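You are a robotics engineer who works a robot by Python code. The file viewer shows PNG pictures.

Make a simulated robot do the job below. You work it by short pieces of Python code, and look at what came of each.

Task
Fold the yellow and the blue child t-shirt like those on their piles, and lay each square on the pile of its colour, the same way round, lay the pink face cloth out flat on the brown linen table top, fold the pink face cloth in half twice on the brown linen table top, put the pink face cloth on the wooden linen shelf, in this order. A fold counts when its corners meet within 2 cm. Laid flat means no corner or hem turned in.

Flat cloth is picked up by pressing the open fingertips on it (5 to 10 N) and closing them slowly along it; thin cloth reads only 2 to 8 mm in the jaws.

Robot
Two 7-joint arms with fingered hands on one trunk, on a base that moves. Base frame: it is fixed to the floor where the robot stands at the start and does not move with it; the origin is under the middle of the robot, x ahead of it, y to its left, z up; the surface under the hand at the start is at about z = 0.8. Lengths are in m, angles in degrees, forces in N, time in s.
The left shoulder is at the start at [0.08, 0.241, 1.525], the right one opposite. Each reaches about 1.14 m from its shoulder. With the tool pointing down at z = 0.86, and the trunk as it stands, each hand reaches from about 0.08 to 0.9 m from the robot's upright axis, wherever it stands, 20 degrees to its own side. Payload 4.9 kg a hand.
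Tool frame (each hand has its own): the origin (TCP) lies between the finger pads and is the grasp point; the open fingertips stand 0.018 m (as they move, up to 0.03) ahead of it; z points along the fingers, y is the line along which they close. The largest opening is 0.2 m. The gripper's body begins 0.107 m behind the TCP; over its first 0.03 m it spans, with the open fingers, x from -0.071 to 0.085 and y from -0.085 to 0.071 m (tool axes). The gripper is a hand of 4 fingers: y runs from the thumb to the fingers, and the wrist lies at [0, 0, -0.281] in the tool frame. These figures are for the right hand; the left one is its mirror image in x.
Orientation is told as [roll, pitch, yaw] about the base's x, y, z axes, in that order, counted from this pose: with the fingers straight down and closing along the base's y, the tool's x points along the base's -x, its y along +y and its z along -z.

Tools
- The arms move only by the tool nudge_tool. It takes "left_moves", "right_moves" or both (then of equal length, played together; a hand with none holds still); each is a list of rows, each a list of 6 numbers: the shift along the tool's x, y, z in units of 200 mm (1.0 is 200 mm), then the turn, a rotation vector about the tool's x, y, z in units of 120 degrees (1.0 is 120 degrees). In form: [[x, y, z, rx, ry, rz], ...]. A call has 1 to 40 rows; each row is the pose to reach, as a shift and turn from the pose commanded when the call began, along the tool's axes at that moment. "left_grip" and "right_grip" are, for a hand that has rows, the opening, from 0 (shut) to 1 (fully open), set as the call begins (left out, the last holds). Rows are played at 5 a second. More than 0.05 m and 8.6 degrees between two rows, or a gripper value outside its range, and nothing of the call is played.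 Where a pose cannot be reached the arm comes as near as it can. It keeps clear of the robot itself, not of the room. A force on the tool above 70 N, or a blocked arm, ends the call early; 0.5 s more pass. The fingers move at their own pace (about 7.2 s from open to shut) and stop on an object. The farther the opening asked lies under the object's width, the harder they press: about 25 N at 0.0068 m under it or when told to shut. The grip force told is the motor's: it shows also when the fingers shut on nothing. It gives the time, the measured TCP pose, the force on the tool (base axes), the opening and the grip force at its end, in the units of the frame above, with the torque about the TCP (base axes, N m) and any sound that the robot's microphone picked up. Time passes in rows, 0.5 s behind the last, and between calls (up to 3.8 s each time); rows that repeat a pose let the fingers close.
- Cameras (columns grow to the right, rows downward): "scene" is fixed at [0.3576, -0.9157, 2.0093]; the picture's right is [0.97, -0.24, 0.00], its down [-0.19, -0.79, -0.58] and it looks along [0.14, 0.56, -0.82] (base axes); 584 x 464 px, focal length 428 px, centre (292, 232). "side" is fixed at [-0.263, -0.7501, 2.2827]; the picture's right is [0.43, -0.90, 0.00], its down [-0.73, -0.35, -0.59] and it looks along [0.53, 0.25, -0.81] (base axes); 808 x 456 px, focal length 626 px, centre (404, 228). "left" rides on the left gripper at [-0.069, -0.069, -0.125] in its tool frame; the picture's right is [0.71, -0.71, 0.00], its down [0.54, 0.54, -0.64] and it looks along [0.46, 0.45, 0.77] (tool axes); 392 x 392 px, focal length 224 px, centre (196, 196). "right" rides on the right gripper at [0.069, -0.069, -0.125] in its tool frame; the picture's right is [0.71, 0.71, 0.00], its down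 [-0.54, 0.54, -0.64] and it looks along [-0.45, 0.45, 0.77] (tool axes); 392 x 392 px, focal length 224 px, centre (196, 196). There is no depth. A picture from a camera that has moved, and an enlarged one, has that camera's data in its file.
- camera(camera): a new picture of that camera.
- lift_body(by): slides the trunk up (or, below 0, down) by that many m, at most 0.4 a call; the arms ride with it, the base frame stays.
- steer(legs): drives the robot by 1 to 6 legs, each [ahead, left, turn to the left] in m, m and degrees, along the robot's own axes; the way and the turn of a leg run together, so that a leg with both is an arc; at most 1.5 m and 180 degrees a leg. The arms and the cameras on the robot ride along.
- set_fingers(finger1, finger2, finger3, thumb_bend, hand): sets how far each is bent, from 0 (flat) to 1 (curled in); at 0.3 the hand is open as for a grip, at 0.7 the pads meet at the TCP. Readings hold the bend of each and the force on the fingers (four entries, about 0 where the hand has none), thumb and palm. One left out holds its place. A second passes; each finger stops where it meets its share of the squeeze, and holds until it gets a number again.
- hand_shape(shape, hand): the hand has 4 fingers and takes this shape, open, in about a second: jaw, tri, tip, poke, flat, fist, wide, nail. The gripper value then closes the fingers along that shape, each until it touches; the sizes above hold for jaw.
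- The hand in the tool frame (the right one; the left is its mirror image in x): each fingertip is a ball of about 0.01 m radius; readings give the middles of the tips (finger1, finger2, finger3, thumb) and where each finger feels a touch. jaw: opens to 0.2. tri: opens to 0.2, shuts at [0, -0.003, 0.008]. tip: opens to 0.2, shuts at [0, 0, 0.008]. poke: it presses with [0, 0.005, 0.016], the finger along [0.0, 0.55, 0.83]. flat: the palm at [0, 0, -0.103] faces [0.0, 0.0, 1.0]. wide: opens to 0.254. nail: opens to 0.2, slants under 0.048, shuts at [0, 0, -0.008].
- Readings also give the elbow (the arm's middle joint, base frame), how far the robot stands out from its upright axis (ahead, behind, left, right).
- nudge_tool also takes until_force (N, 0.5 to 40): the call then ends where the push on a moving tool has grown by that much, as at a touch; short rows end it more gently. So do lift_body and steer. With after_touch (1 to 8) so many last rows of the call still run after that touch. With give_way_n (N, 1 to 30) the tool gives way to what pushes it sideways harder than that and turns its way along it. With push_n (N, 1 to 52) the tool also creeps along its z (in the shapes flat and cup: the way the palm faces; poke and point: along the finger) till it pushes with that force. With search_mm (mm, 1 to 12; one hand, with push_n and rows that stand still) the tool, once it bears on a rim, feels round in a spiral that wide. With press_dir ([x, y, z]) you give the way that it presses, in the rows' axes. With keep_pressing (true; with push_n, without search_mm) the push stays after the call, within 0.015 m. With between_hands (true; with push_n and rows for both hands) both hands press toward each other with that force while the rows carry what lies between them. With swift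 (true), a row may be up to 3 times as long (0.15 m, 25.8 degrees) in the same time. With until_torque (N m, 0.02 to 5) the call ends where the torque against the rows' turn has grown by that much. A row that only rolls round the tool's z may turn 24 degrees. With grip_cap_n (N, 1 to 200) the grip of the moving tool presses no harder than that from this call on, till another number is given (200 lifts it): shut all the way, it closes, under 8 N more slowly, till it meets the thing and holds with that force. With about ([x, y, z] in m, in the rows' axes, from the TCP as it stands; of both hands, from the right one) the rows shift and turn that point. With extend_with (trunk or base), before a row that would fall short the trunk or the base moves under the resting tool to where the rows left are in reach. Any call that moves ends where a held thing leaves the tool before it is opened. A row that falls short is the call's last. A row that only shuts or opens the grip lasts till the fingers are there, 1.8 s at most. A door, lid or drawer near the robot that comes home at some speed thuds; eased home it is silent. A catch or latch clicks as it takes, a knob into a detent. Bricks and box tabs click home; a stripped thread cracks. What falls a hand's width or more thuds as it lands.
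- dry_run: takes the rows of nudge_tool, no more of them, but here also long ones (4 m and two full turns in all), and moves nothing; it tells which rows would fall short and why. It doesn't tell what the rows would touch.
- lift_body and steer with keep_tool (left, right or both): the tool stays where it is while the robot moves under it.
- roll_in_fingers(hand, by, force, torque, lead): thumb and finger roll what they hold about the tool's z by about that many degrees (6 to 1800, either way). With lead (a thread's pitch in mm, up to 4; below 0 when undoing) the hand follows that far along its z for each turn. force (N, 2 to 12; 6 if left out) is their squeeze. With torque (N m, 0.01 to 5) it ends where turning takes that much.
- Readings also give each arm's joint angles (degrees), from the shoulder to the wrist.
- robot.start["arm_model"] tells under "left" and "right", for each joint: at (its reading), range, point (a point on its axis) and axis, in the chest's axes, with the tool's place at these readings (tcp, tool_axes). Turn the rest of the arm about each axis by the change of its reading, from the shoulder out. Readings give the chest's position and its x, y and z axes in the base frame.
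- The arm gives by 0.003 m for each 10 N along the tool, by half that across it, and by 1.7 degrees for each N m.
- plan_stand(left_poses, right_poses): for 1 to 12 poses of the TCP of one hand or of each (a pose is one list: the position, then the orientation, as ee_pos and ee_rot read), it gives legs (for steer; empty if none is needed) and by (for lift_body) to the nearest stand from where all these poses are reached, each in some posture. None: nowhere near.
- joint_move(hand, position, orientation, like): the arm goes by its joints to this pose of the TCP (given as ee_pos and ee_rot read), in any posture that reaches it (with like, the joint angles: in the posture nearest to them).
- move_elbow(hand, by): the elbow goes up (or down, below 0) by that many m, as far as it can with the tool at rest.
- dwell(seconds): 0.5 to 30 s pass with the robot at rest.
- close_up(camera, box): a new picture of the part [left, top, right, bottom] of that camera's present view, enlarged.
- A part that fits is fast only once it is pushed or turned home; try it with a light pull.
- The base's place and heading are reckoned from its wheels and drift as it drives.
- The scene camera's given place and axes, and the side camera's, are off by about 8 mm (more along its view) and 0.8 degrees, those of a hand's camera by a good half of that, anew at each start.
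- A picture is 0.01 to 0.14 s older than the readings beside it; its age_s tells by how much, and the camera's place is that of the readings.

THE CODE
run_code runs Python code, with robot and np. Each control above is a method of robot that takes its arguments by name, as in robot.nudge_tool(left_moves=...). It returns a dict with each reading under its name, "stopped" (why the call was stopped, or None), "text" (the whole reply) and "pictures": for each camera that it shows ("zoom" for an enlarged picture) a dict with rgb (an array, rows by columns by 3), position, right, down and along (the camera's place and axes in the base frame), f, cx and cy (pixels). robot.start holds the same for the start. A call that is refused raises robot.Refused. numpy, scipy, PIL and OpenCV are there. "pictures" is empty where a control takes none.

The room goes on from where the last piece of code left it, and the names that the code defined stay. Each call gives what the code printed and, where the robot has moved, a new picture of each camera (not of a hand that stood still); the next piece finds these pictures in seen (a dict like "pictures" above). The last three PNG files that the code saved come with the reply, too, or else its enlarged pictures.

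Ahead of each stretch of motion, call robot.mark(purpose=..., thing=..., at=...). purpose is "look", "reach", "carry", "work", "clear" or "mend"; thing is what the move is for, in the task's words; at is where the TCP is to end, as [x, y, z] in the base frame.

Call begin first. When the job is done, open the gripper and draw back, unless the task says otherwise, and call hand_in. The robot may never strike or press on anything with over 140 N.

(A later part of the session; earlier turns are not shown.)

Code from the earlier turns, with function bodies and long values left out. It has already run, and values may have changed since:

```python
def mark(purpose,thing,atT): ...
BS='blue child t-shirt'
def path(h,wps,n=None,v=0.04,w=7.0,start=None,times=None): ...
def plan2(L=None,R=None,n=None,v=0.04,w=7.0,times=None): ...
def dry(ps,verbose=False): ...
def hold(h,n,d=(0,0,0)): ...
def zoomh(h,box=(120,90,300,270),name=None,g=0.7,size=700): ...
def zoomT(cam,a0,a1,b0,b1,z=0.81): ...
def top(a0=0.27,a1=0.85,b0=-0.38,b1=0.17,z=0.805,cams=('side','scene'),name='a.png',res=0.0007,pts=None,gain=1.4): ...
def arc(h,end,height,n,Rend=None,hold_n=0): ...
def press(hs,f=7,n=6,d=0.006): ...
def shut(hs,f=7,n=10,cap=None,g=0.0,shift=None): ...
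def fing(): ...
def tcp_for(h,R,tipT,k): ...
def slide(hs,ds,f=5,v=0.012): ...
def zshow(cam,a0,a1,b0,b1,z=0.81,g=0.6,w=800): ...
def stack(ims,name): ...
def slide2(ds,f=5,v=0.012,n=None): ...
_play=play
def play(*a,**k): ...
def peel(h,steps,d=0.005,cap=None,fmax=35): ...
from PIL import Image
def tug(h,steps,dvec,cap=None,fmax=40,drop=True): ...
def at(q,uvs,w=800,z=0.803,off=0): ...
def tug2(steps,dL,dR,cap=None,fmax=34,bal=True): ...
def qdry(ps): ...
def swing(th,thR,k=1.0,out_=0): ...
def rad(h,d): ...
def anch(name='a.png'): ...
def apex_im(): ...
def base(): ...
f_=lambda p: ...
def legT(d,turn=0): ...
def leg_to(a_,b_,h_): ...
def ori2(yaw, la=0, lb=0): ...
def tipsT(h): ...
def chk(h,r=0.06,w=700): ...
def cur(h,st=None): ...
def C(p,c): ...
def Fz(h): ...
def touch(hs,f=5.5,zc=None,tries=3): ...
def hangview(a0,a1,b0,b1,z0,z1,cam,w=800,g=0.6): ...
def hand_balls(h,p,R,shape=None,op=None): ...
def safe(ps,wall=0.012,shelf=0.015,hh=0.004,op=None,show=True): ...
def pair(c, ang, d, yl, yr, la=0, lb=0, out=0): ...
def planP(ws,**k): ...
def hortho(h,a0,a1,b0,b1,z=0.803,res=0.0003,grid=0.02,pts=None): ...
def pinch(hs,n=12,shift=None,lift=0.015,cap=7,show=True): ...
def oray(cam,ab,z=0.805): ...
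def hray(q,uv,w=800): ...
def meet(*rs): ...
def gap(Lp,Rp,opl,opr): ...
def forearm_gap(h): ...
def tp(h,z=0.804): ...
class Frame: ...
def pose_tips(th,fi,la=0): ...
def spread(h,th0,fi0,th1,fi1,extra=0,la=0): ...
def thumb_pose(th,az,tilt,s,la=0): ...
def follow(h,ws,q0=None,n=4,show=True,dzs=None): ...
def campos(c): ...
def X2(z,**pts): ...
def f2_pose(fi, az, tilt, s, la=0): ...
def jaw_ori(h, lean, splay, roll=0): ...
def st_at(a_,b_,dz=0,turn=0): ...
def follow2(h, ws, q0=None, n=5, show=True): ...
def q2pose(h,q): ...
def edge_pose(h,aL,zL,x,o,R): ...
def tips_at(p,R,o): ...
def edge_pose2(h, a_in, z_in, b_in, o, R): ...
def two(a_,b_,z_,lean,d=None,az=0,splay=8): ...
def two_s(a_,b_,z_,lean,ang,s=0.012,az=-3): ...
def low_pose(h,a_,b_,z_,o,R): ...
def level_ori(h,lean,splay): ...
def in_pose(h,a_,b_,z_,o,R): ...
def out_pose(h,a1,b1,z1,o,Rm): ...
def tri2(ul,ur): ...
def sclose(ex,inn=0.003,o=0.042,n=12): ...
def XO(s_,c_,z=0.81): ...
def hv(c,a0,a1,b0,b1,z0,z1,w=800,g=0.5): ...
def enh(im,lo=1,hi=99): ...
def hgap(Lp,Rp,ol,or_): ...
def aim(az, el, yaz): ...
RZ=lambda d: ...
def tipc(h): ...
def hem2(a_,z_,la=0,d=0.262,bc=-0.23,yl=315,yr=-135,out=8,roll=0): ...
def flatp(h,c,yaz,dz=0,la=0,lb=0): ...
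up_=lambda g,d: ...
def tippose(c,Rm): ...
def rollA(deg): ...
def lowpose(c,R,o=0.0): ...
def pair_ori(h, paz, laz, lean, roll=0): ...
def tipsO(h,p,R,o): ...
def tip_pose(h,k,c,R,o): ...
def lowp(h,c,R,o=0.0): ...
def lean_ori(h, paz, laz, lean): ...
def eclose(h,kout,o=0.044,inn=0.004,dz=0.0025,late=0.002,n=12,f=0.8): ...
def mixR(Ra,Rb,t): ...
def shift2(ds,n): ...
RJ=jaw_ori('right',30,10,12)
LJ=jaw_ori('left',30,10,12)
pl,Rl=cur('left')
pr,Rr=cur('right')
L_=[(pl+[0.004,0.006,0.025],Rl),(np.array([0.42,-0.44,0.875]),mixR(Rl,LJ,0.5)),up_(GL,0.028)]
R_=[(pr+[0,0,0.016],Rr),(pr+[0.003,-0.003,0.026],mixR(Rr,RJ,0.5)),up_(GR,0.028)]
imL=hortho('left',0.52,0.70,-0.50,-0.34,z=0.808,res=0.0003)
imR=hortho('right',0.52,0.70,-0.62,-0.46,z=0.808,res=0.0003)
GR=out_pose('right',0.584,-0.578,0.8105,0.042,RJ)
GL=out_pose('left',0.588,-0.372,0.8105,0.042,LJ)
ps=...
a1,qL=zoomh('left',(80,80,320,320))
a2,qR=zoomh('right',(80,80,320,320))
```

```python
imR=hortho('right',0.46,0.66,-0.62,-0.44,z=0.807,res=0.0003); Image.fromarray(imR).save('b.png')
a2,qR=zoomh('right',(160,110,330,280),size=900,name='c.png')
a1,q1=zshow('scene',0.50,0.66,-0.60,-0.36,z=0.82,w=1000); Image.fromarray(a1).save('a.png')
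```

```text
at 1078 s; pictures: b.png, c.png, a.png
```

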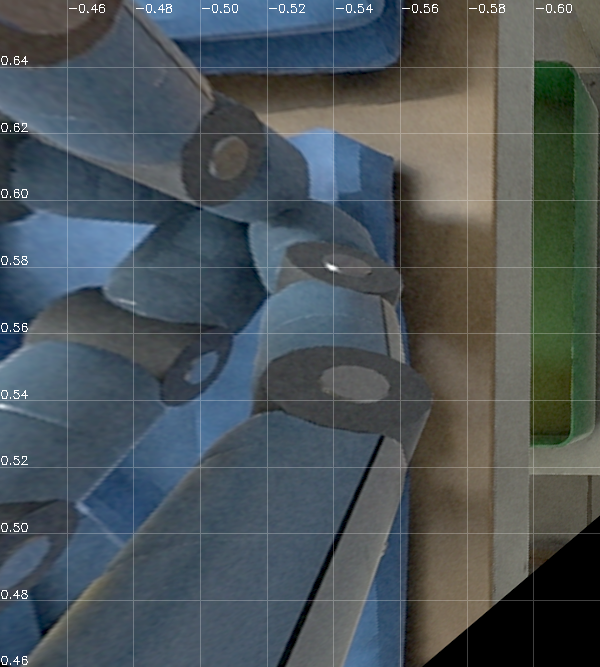

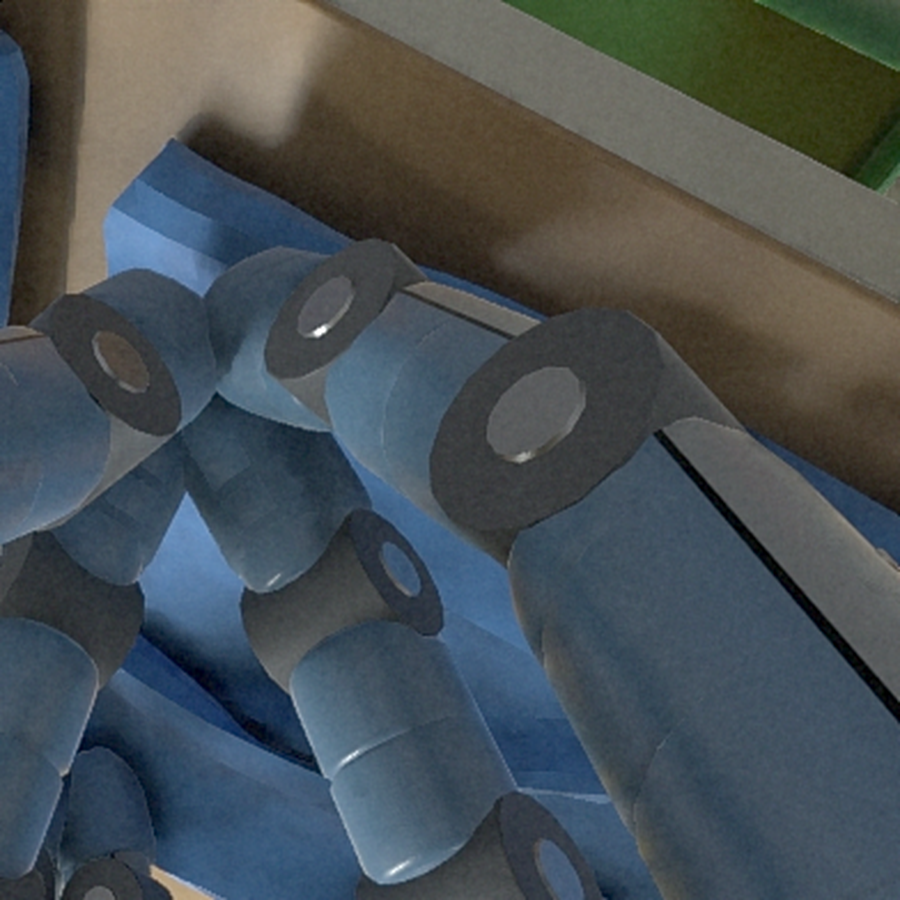

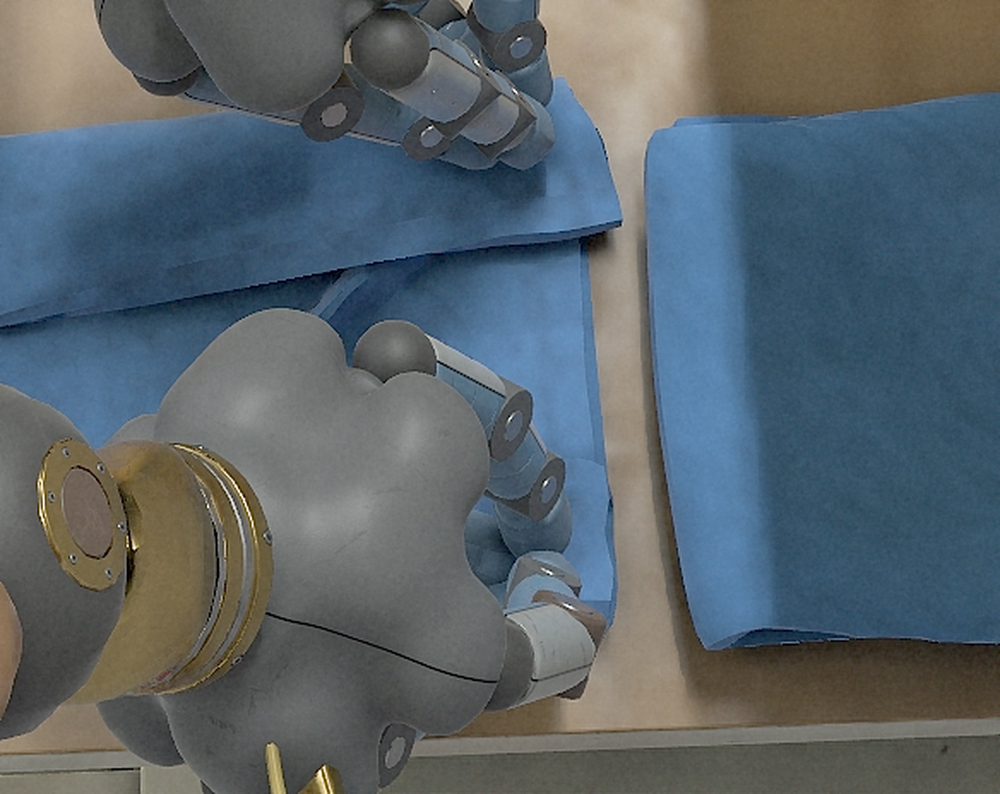

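```python
RJ2=jaw_ori('right',30,10,10)
GR=out_pose('right',0.583,-0.5725,0.8102,0.053,RJ2); print(tipsO('right',*GR,0.053).round(4), hgap(cur('left'),GR,0,0.053))
mark('mend',BS,GR[0])
p,Rm=cur('right')
w=up_(GR,0.022)
ps={'right':path('right',[w],n=7)+[w]}
r=_play(ps,rg_=0.053/0.2,show=False)
r=_play(plan2(R=[GR],n=4))
print(tipsT('right').round(4))
a2,qR=zoomh('right',(100,80,300,280),name='c.png')
```

```text
[[ 0.583  -0.5725  0.8102]
 [ 0.5708 -0.5224  0.8134]
 [ 0.6141 -0.5136  0.8401]
 [ 0.6262 -0.5637  0.837 ]] 0.017303185119742777
t 1081.0 stopped None {}
  left [ 0.583  -0.4007  0.8478] z [ 0.49 -0.18 -0.85] y [-0.78 -0.53 -0.34] F [-0.1 -0.4 -2.3] w 0.0 gf 7.9 q [   5   88 -125  100   43  -56  -29] el [ 0.44 -0.02  1.32]
  right [ 0.5943 -0.5448  0.8329] z [ 0.49  0.18 -0.85] y [-0.76  0.57 -0.32] F [-1.3  0.8  2.6] w 0.0541 gf 0.0 q [  55   94 -135  113   29  -32  -49] el [ 0.27 -0.86  1.36]
[[ 0.5832 -0.5721  0.8115]
 [ 0.5711 -0.5224  0.8143]
 [ 0.613  -0.5144  0.8405]
 [ 0.6258 -0.5644  0.8372]]
at 1081 s; pictures: scene, right, side, c.png
```

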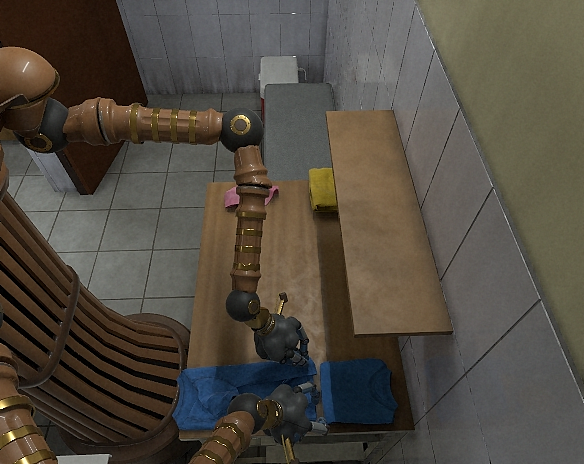

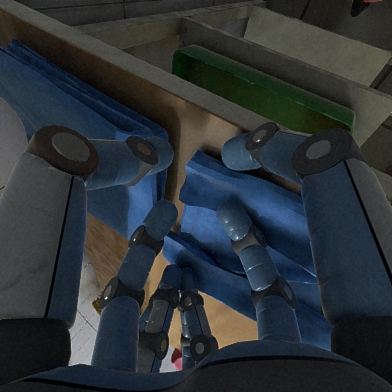

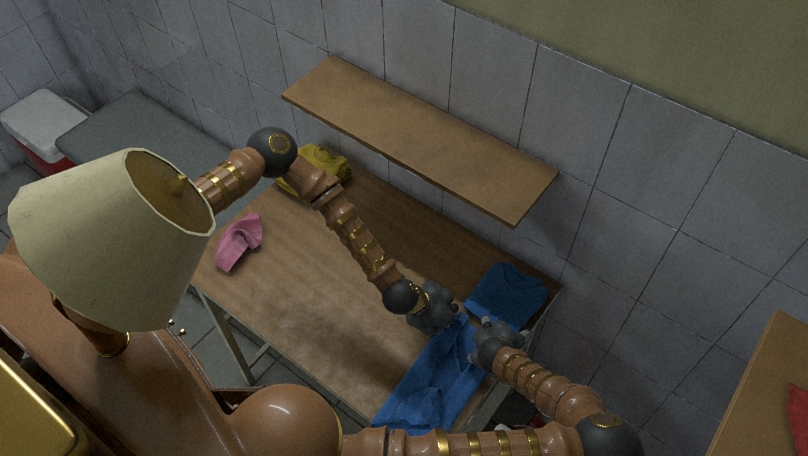

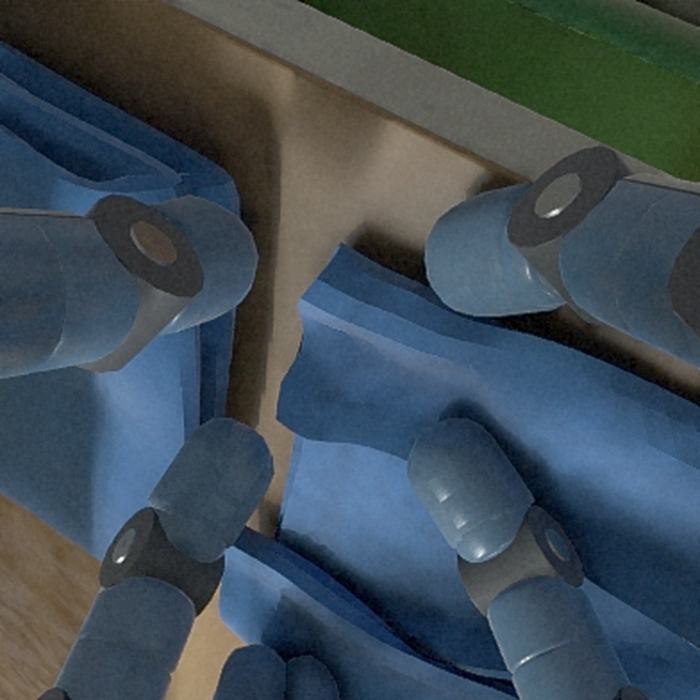

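```python
def eclose(h,kout,o=0.044,inn=0.004,dz=0.0025,late=0.002,n=None,f=0.8):
    p,Rm=cur(h); T0=tipsO(h,p,Rm,o); T1=tipsO(h,p,Rm,0.004); m=o/0.0060
    d=T0[:2].mean(0)-T1[:2].mean(0); u=T0[1-kout]-T0[kout]; u[2]=0; u/=np.linalg.norm(u)
    d[:2]*=f; d=d+inn*u; d[2]+=dz
    n=n or int(m+5)
    return [(p+d*min(1,(k+1)/m)+np.array([0,0,late])*max(0,min(1,(k-m+1.5)/3)),Rm) for k in range(n)]
ps={'right':eclose('right',0,o=0.054,inn=0.001,dz=-0.0008,late=0.004,f=1.0)}
r=_play(ps,rg_=0,grip_cap_n=8)
print(tipsT('right').round(4))
r=_play({'right':hold('right',4,(0,0,0.848-cur('right')[0][2]))})
print(tipsT('right').round(4))
a1,qL=zoomh('left',(80,80,320,320)); a2,qR=zoomh('right',(80,80,320,320)); Image.fromarray(np.hstack([a1,a2])).save('c.png')
a1,q1=zshow('scene',0.50,0.66,-0.60,-0.36,z=0.82,w=1000); Image.fromarray(a1).save('a.png')
```

```text
t 1084.0 stopped None {}
  left [ 0.583  -0.4008  0.8477] z [ 0.49 -0.18 -0.85] y [-0.78 -0.53 -0.34] F [ 0.1 -0.6 -2.4] w 0.0 gf 7.4 q [   5   88 -125  100   43  -56  -30] el [ 0.44 -0.02  1.32]
  right [ 0.5794 -0.5474  0.8274] z [ 0.5   0.17 -0.85] y [-0.76  0.57 -0.32] F [-1.2 -1.8  5.5] w 0.0 gf 8.2 q [  56   93 -135  115   27  -33  -49] el [ 0.26 -0.86  1.35]
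[[ 0.5817 -0.5547  0.8129]
 [ 0.5799 -0.5364  0.8143]
 [ 0.5912 -0.5371  0.8212]
 [ 0.5922 -0.5509  0.8214]]
t 1085.3 stopped None {}
  left [ 0.5832 -0.4006  0.8477] z [ 0.49 -0.18 -0.85] y [-0.78 -0.53 -0.34] F [ 0.1 -0.5 -2.3] w 0.0 gf 7.8 q [   5   88 -125  100   43  -56  -29] el [ 0.44 -0.02  1.32]
  right [ 0.5797 -0.5465  0.8467] z [ 0.49  0.18 -0.85] y [-0.76  0.57 -0.32] F [-0.7 -2.6  0.1] w 0.0 gf 8.0 q [  56   95 -134  116   28  -33  -49] el [ 0.26 -0.86  1.37]
[[ 0.5819 -0.5537  0.8322]
 [ 0.5801 -0.5354  0.8336]
 [ 0.5914 -0.5361  0.8405]
 [ 0.5915 -0.5493  0.8407]]
at 1085 s; pictures: scene, right, side, c.png, a.png
```

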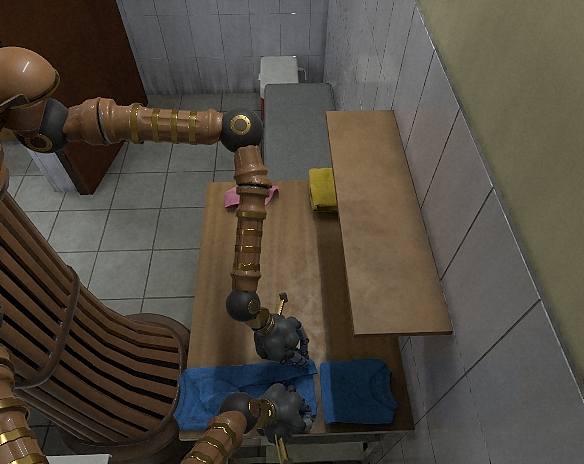

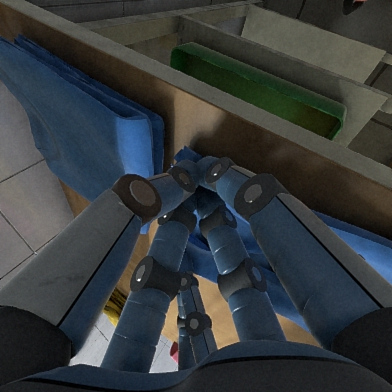

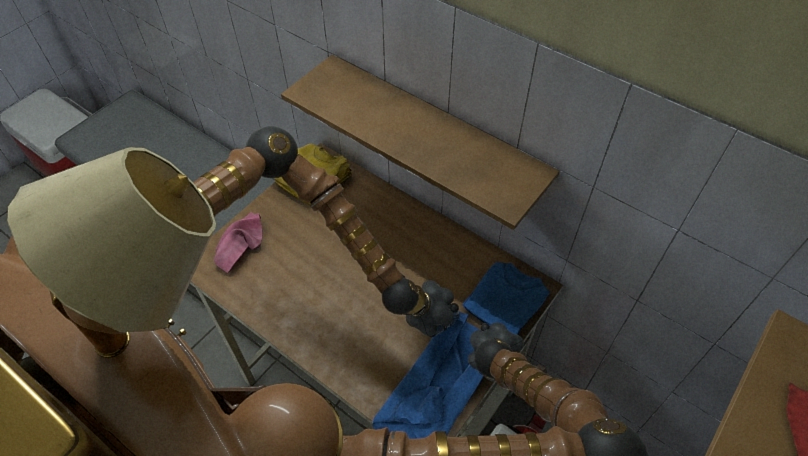

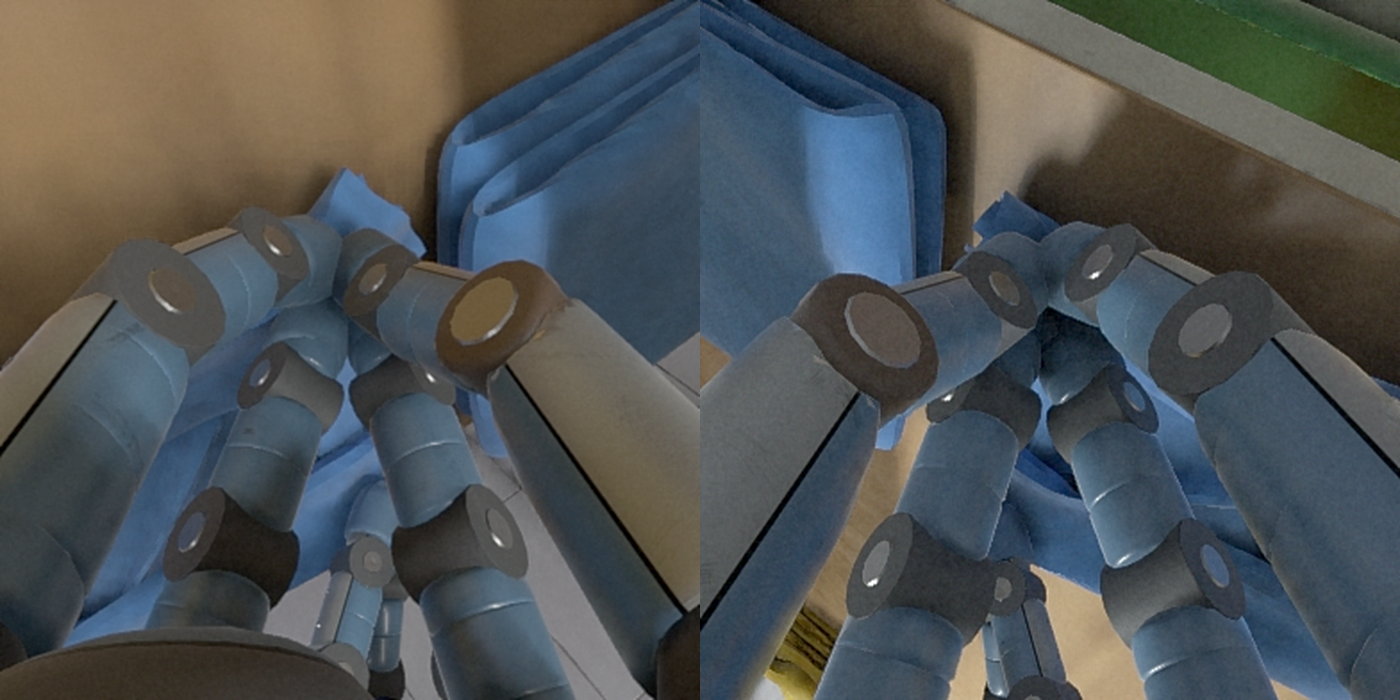

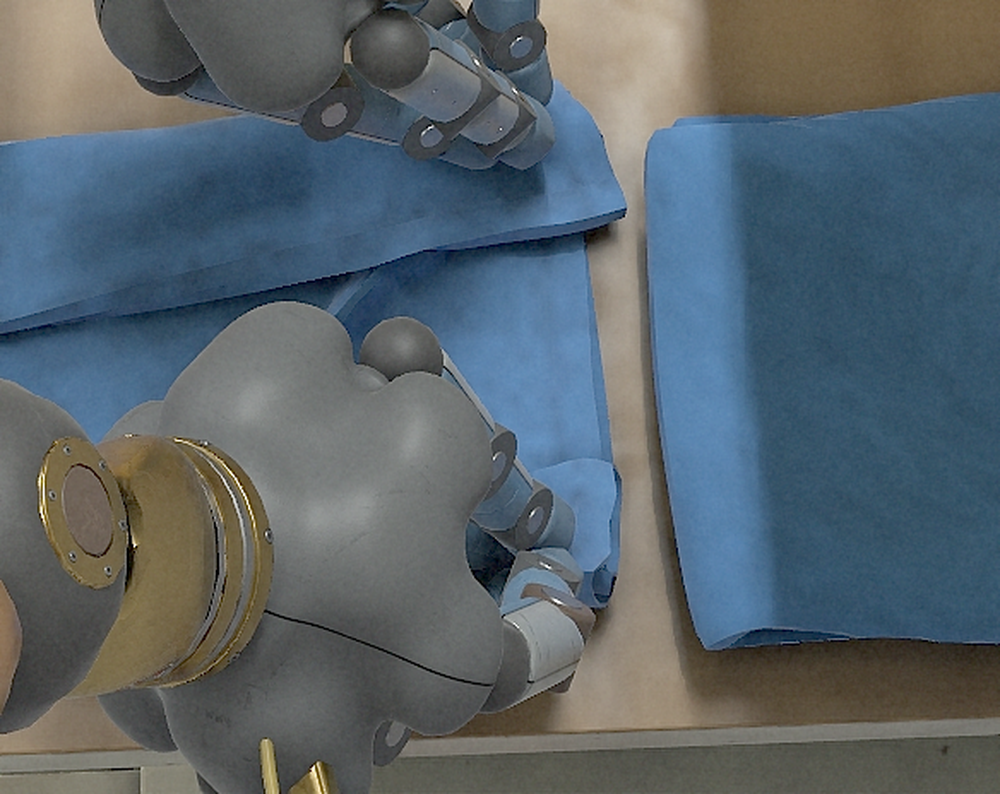

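```python
top(0.60,0.87,-0.60,-0.36,z=0.834,res=0.0004)
def lowc(h): return tipsT(h)[:2].mean(0)
def both(a_,z_,lean,bl=-0.409,br=-0.553,ro=11):
    return lowp('left',(a_+0.002,bl,z_+0.003),jaw_ori('left',lean,10,ro)),lowp('right',(a_,br,z_+0.003),jaw_ori('right',lean,10,ro))
print(lowc('left'),lowc('right'), lowp('left',lowc('left')+[0,0,0.003],cur('left')[1])[0]-cur('left')[0])
ws=[both(0.595,0.872,31,-0.402,-0.546),both(0.66,0.888,33,-0.405,-0.549),both(0.74,0.884,37),both(0.778,0.868,38),both(0.780,0.853,38)]
b0=(*base()[:2],0)
follow2('left',[(w[0][0],w[0][1],b0) for w in ws]); follow2('right',[(w[1][0],w[1][1],b0) for w in ws])
ps=planP(ws,v=0.022); safe(ps); print(dry(ps),[round(hgap(*w,0,0),3) for w in ws])
```

```text
[ 0.58327286 -0.401071    0.83447438] [ 0.58097604 -0.54456655  0.83288694] [ 0.00202551 -0.00048068  0.0002804 ]
[ 0.6  -0.4   0.89] [   7.   92. -124.  100.   46.  -55.  -32.] el [ 0.44 -0.01  1.35] err 0.000 fa gap 0.178 lim 3 23
[ 0.66 -0.4   0.9 ] [   6.   93. -123.   92.   50.  -50.  -38.] el [ 0.44 -0.02  1.36] err 0.000 fa gap 0.125 lim 3 23
[ 0.74 -0.41  0.9 ] [   3.   91. -124.   79.   50.  -45.  -44.] el [ 0.44 -0.04  1.34] err 0.000 fa gap 0.072 lim 3 22
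[ 0.78 -0.41  0.88] [   1.   88. -125.   71.   52.  -41.  -48.] el [ 0.44 -0.06  1.32] err 0.000 fa gap 0.056 lim 3 22
[ 0.78 -0.41  0.87] [   0.   87. -125.   69.   51.  -40.  -49.] el [ 0.44 -0.06  1.31] err 0.000 fa gap 0.064 lim 3 21
[ 0.6  -0.55  0.89] [  53.   99. -132.  116.   34.  -32.  -49.] el [ 0.28 -0.85  1.4 ] err 0.000 fa gap 0.210 lim 3 14
[ 0.66 -0.55  0.9 ] [  48.  101. -133.  108.   39.  -27.  -51.] el [ 0.31 -0.82  1.42] err 0.000 fa gap 0.162 lim 3 14
[ 0.74 -0.55  0.9 ] [  43.   99. -133.   96.   40.  -22.  -53.] el [ 0.34 -0.79  1.4 ] err 0.000 fa gap 0.123 lim 3 13
[ 0.78 -0.55  0.88] [  39.   97. -135.   88.   42.  -18.  -55.] el [ 0.36 -0.77  1.38] err 0.000 fa gap 0.114 lim 3 11
[ 0.78 -0.55  0.87] [  39.   95. -135.   86.   41.  -18.  -55.] el [ 0.36 -0.77  1.37] err 0.000 fa gap 0.121 lim 3 11
left 14 rows; wall gap 0.056 shelf gap 0.056 zmin 0.837
right 14 rows; wall gap 0.058 shelf gap 0.113 zmin 0.836
hand-hand gap 0.019
True [np.float64(0.02), np.float64(0.02), np.float64(0.02), np.float64(0.02), np.float64(0.02)]
at 1085 s; pictures: scene, side, a.png
```

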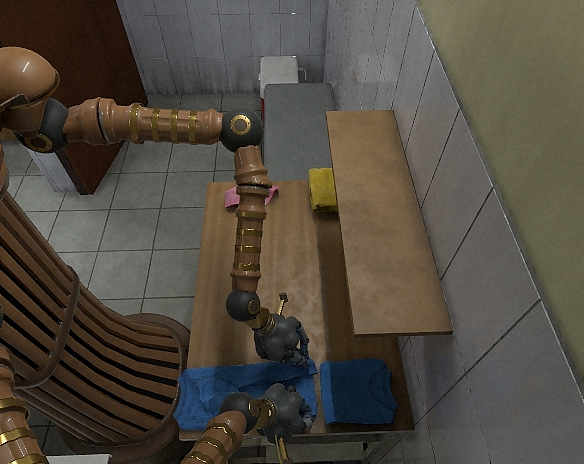

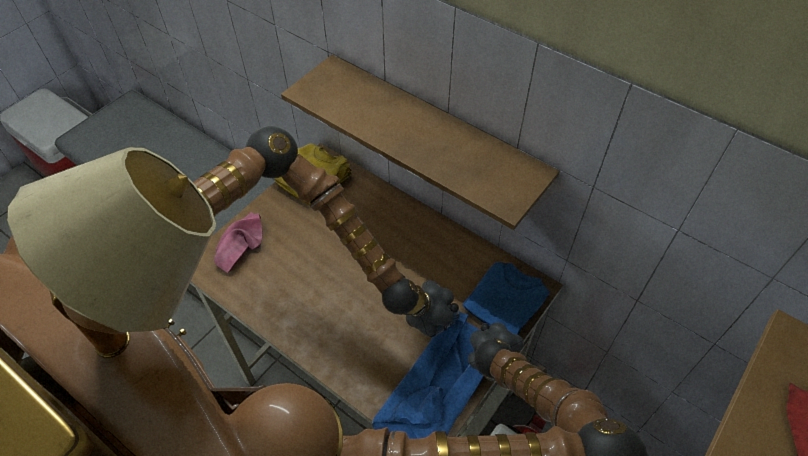

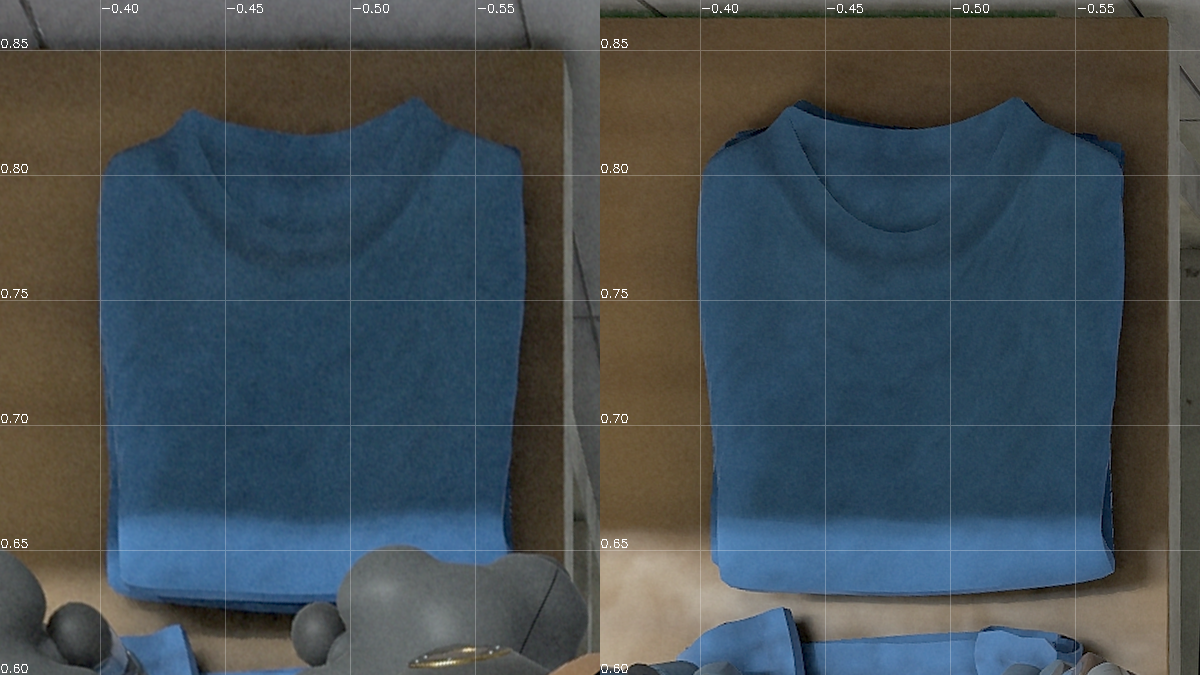

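```python
ws=[both(0.595,0.872,31,-0.402,-0.546),both(0.66,0.888,33,-0.407,-0.551),both(0.74,0.884,37,-0.411,-0.555),both(0.778,0.866,38,-0.411,-0.555)]
ps=planP(ws,n=18); safe(ps)
r=_play(ps)
top(0.36,0.87,-0.62,-0.34,z=0.84,res=0.0006)
a1,qL=zoomh('left',(20,60,360,400-8)); a2,qR=zoomh('right',(40,60,380,392)); Image.fromarray(np.hstack([a1,a2])).save('c.png')
```

```text
left 18 rows; wall gap 0.058 shelf gap 0.060 zmin 0.833
right 18 rows; wall gap 0.060 shelf gap 0.116 zmin 0.832
hand-hand gap 0.019
t 1089.4 stopped None {}
  left [ 0.7809 -0.4111  0.8791] z [ 0.61 -0.17 -0.78] y [-0.71 -0.55 -0.43] F [-0.6 -0.  -1.5] w 0.0 gf 8.4 q [   0   88 -125   72   51  -43  -46] el [ 0.44 -0.06  1.32]
  right [ 0.7784 -0.5553  0.8794] z [ 0.6   0.17 -0.78] y [-0.72  0.54 -0.44] F [-2.7  0.2 -0.8] w 0.0 gf 8.0 q [  42   97 -135   91   39  -19  -54] el [ 0.34 -0.78  1.39]
at 1089 s; pictures: scene, right, left, side, a.png, c.png
```

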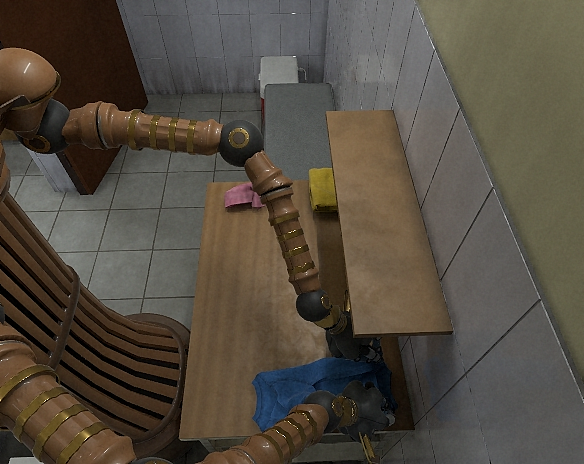

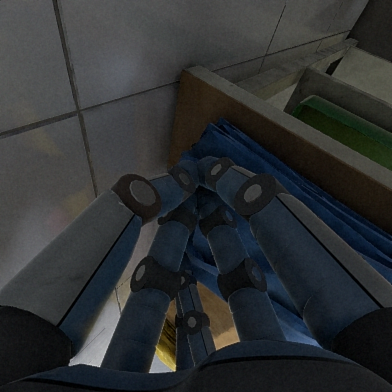

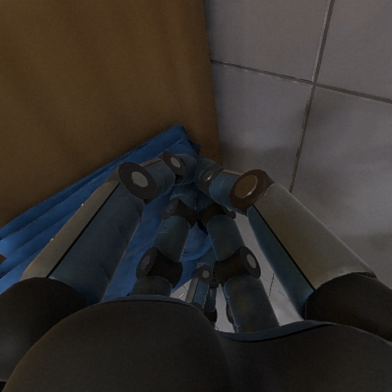

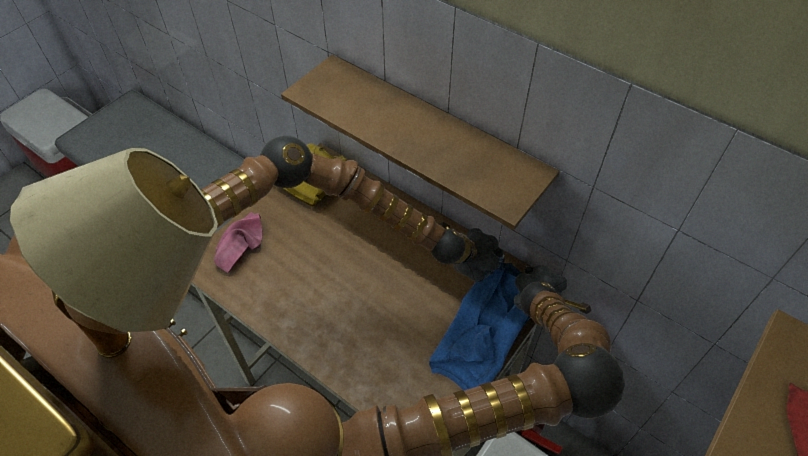

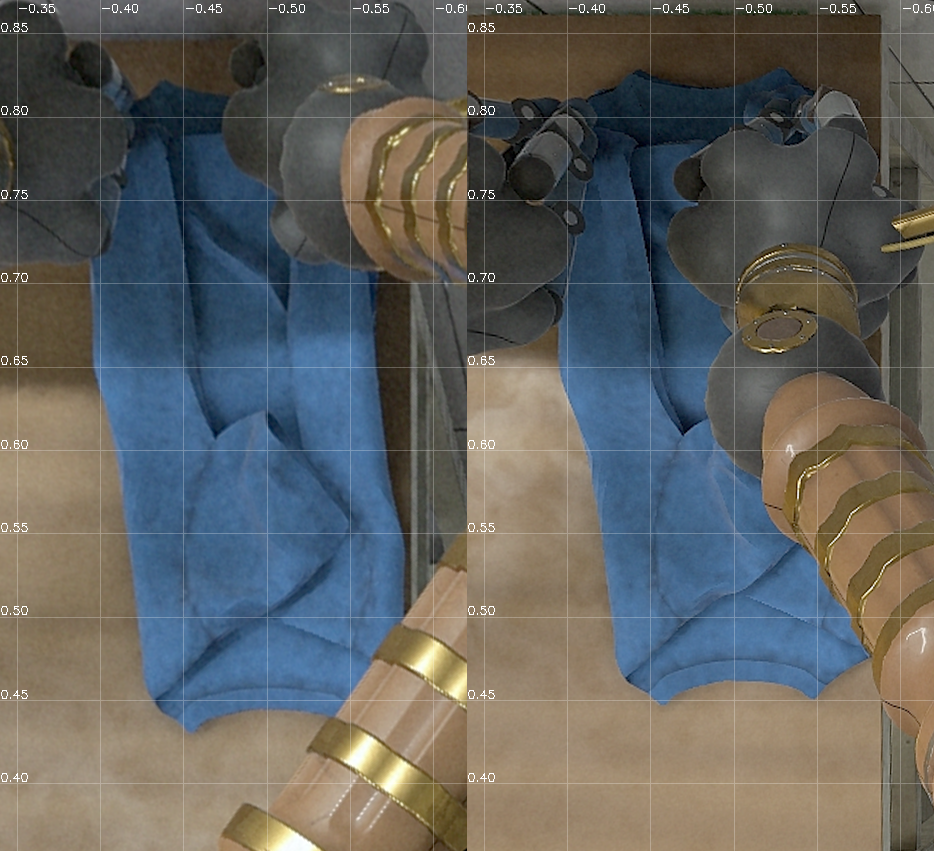

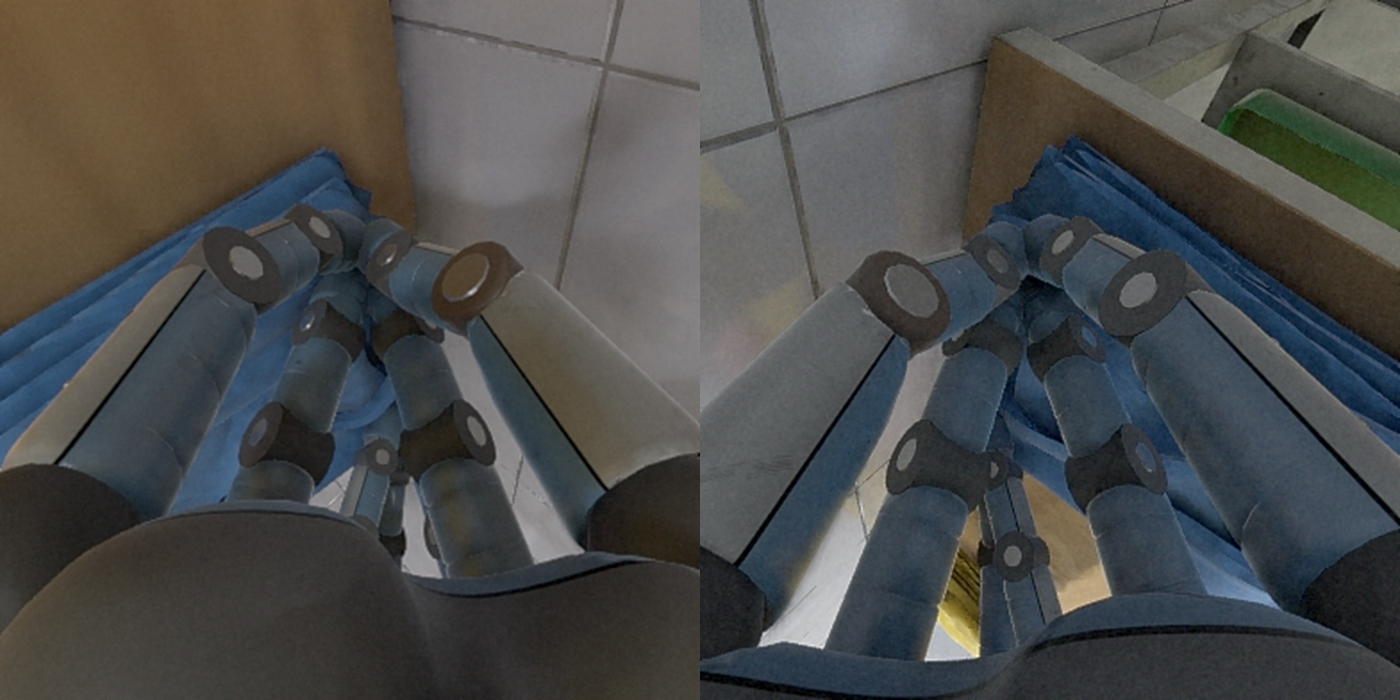

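```python
a1,q1=zshow('scene',0.72,0.84,-0.53,-0.39,z=0.85,g=0.5,w=900); Image.fromarray(a1).save('a.png')
a2,q2=zshow('side',0.72,0.84,-0.53,-0.39,z=0.85,g=0.5,w=1000); Image.fromarray(a2).save('b.png')
a1,qL=zoomh('left',(130,170,260,300),g=0.55); a2,qR=zoomh('right',(150,170,300,320),g=0.55); Image.fromarray(np.hstack([a1,a2])).save('c.png')
```

```text
at 1089 s; pictures: a.png, b.png, c.png
```

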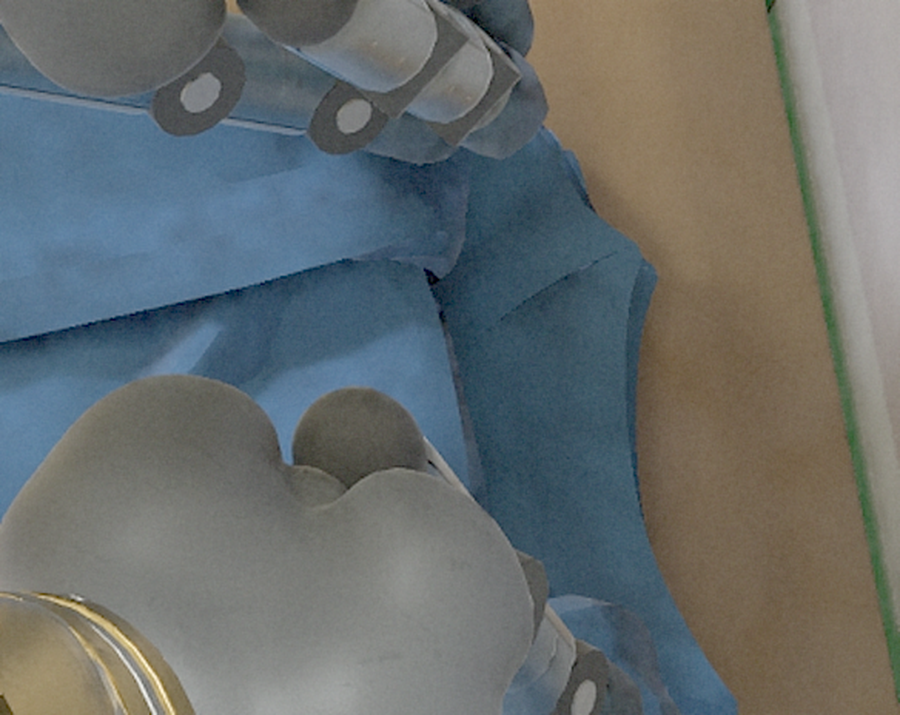

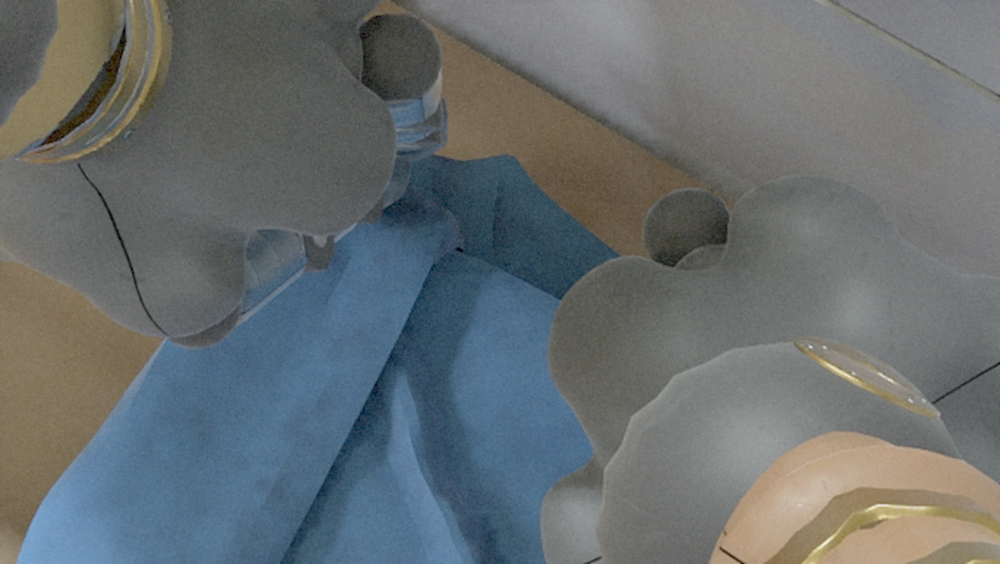

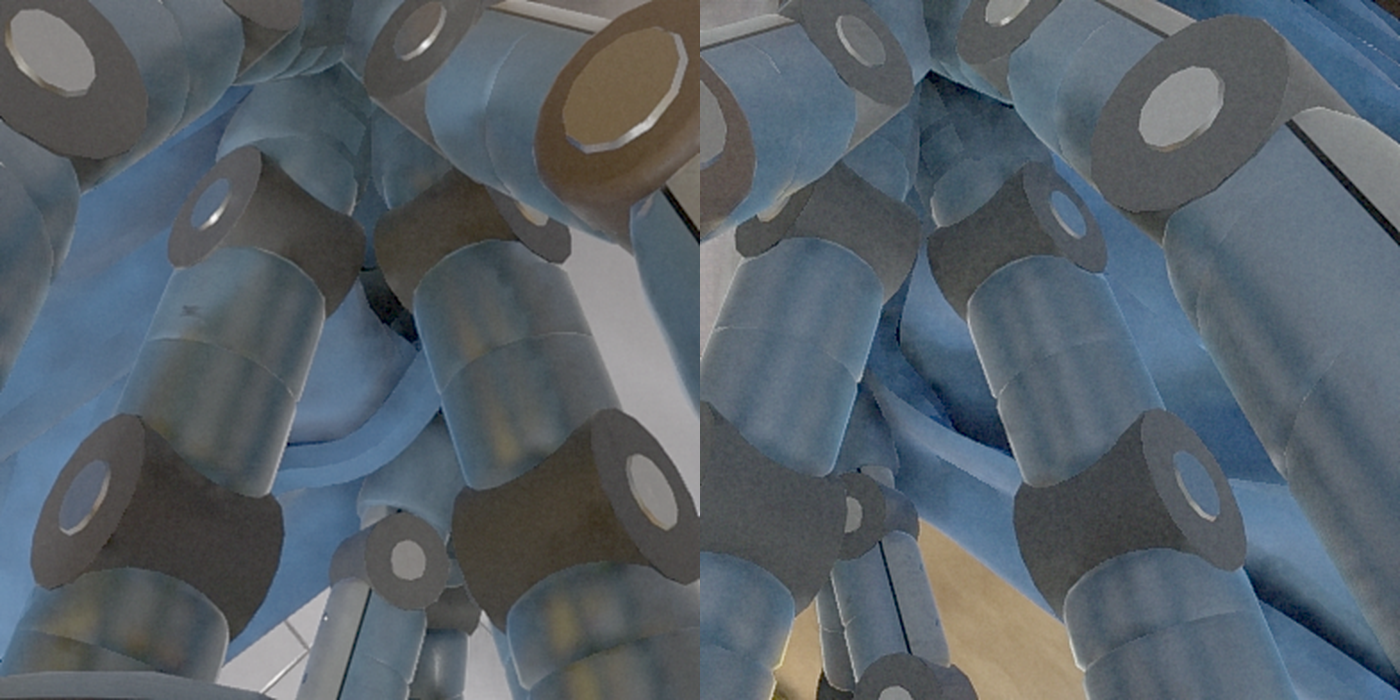

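```python
ws=[both(0.785,0.890,40,-0.409,-0.557),both(0.797,0.900,42,-0.409,-0.557)]
follow2('left',[(w[0][0],w[0][1],b0) for w in ws])
ps=planP(ws,n=7); safe(ps); mark('mend',BS,ws[-1][0][0])
r=_play(ps)
a1,q1=zshow('scene',0.72,0.84,-0.53,-0.39,z=0.87,g=0.5,w=800); Image.fromarray(a1).save('a.png')
a2,q2=zshow('side',0.72,0.84,-0.53,-0.39,z=0.87,g=0.5,w=900); Image.fromarray(a2).save('b.png')
a1,qL=zoomh('left',(90,100,290,300),g=0.55); a2,qR=zoomh('right',(110,100,310,300),g=0.55); Image.fromarray(np.hstack([a1,a2])).save('c.png')
```

```text
[ 0.79 -0.41  0.9 ] [   2.   90. -125.   73.   50.  -42.  -47.] el [ 0.44 -0.05  1.33] err 0.000 fa gap 0.047 lim 3 22
[ 0.8  -0.41  0.91] [   1.   90. -125.   72.   48.  -42.  -46.] el [ 0.44 -0.05  1.34] err 0.000 fa gap 0.041 lim 3 22
left 7 rows; wall gap 0.042 shelf gap 0.042 zmin 0.860
right 7 rows; wall gap 0.044 shelf gap 0.107 zmin 0.860
hand-hand gap 0.020
t 1091.4 stopped None {}
  left [ 0.7983 -0.4094  0.9139] z [ 0.66 -0.18 -0.73] y [-0.69 -0.55 -0.48] F [-2.  -0.1 -1.5] w 0.0 gf 7.8 q [   1   90 -124   74   47  -44  -44] el [ 0.44 -0.05  1.34]
  right [ 0.7968 -0.5567  0.9136] z [ 0.66  0.17 -0.73] y [-0.68  0.56 -0.48] F [-1.8 -2.6 -2.3] w 0.0 gf 8.2 q [  44   97 -130   92   35  -21  -54] el [ 0.33 -0.8   1.38]
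at 1092 s; pictures: scene, right, left, side, a.png, b.png, c.png
```

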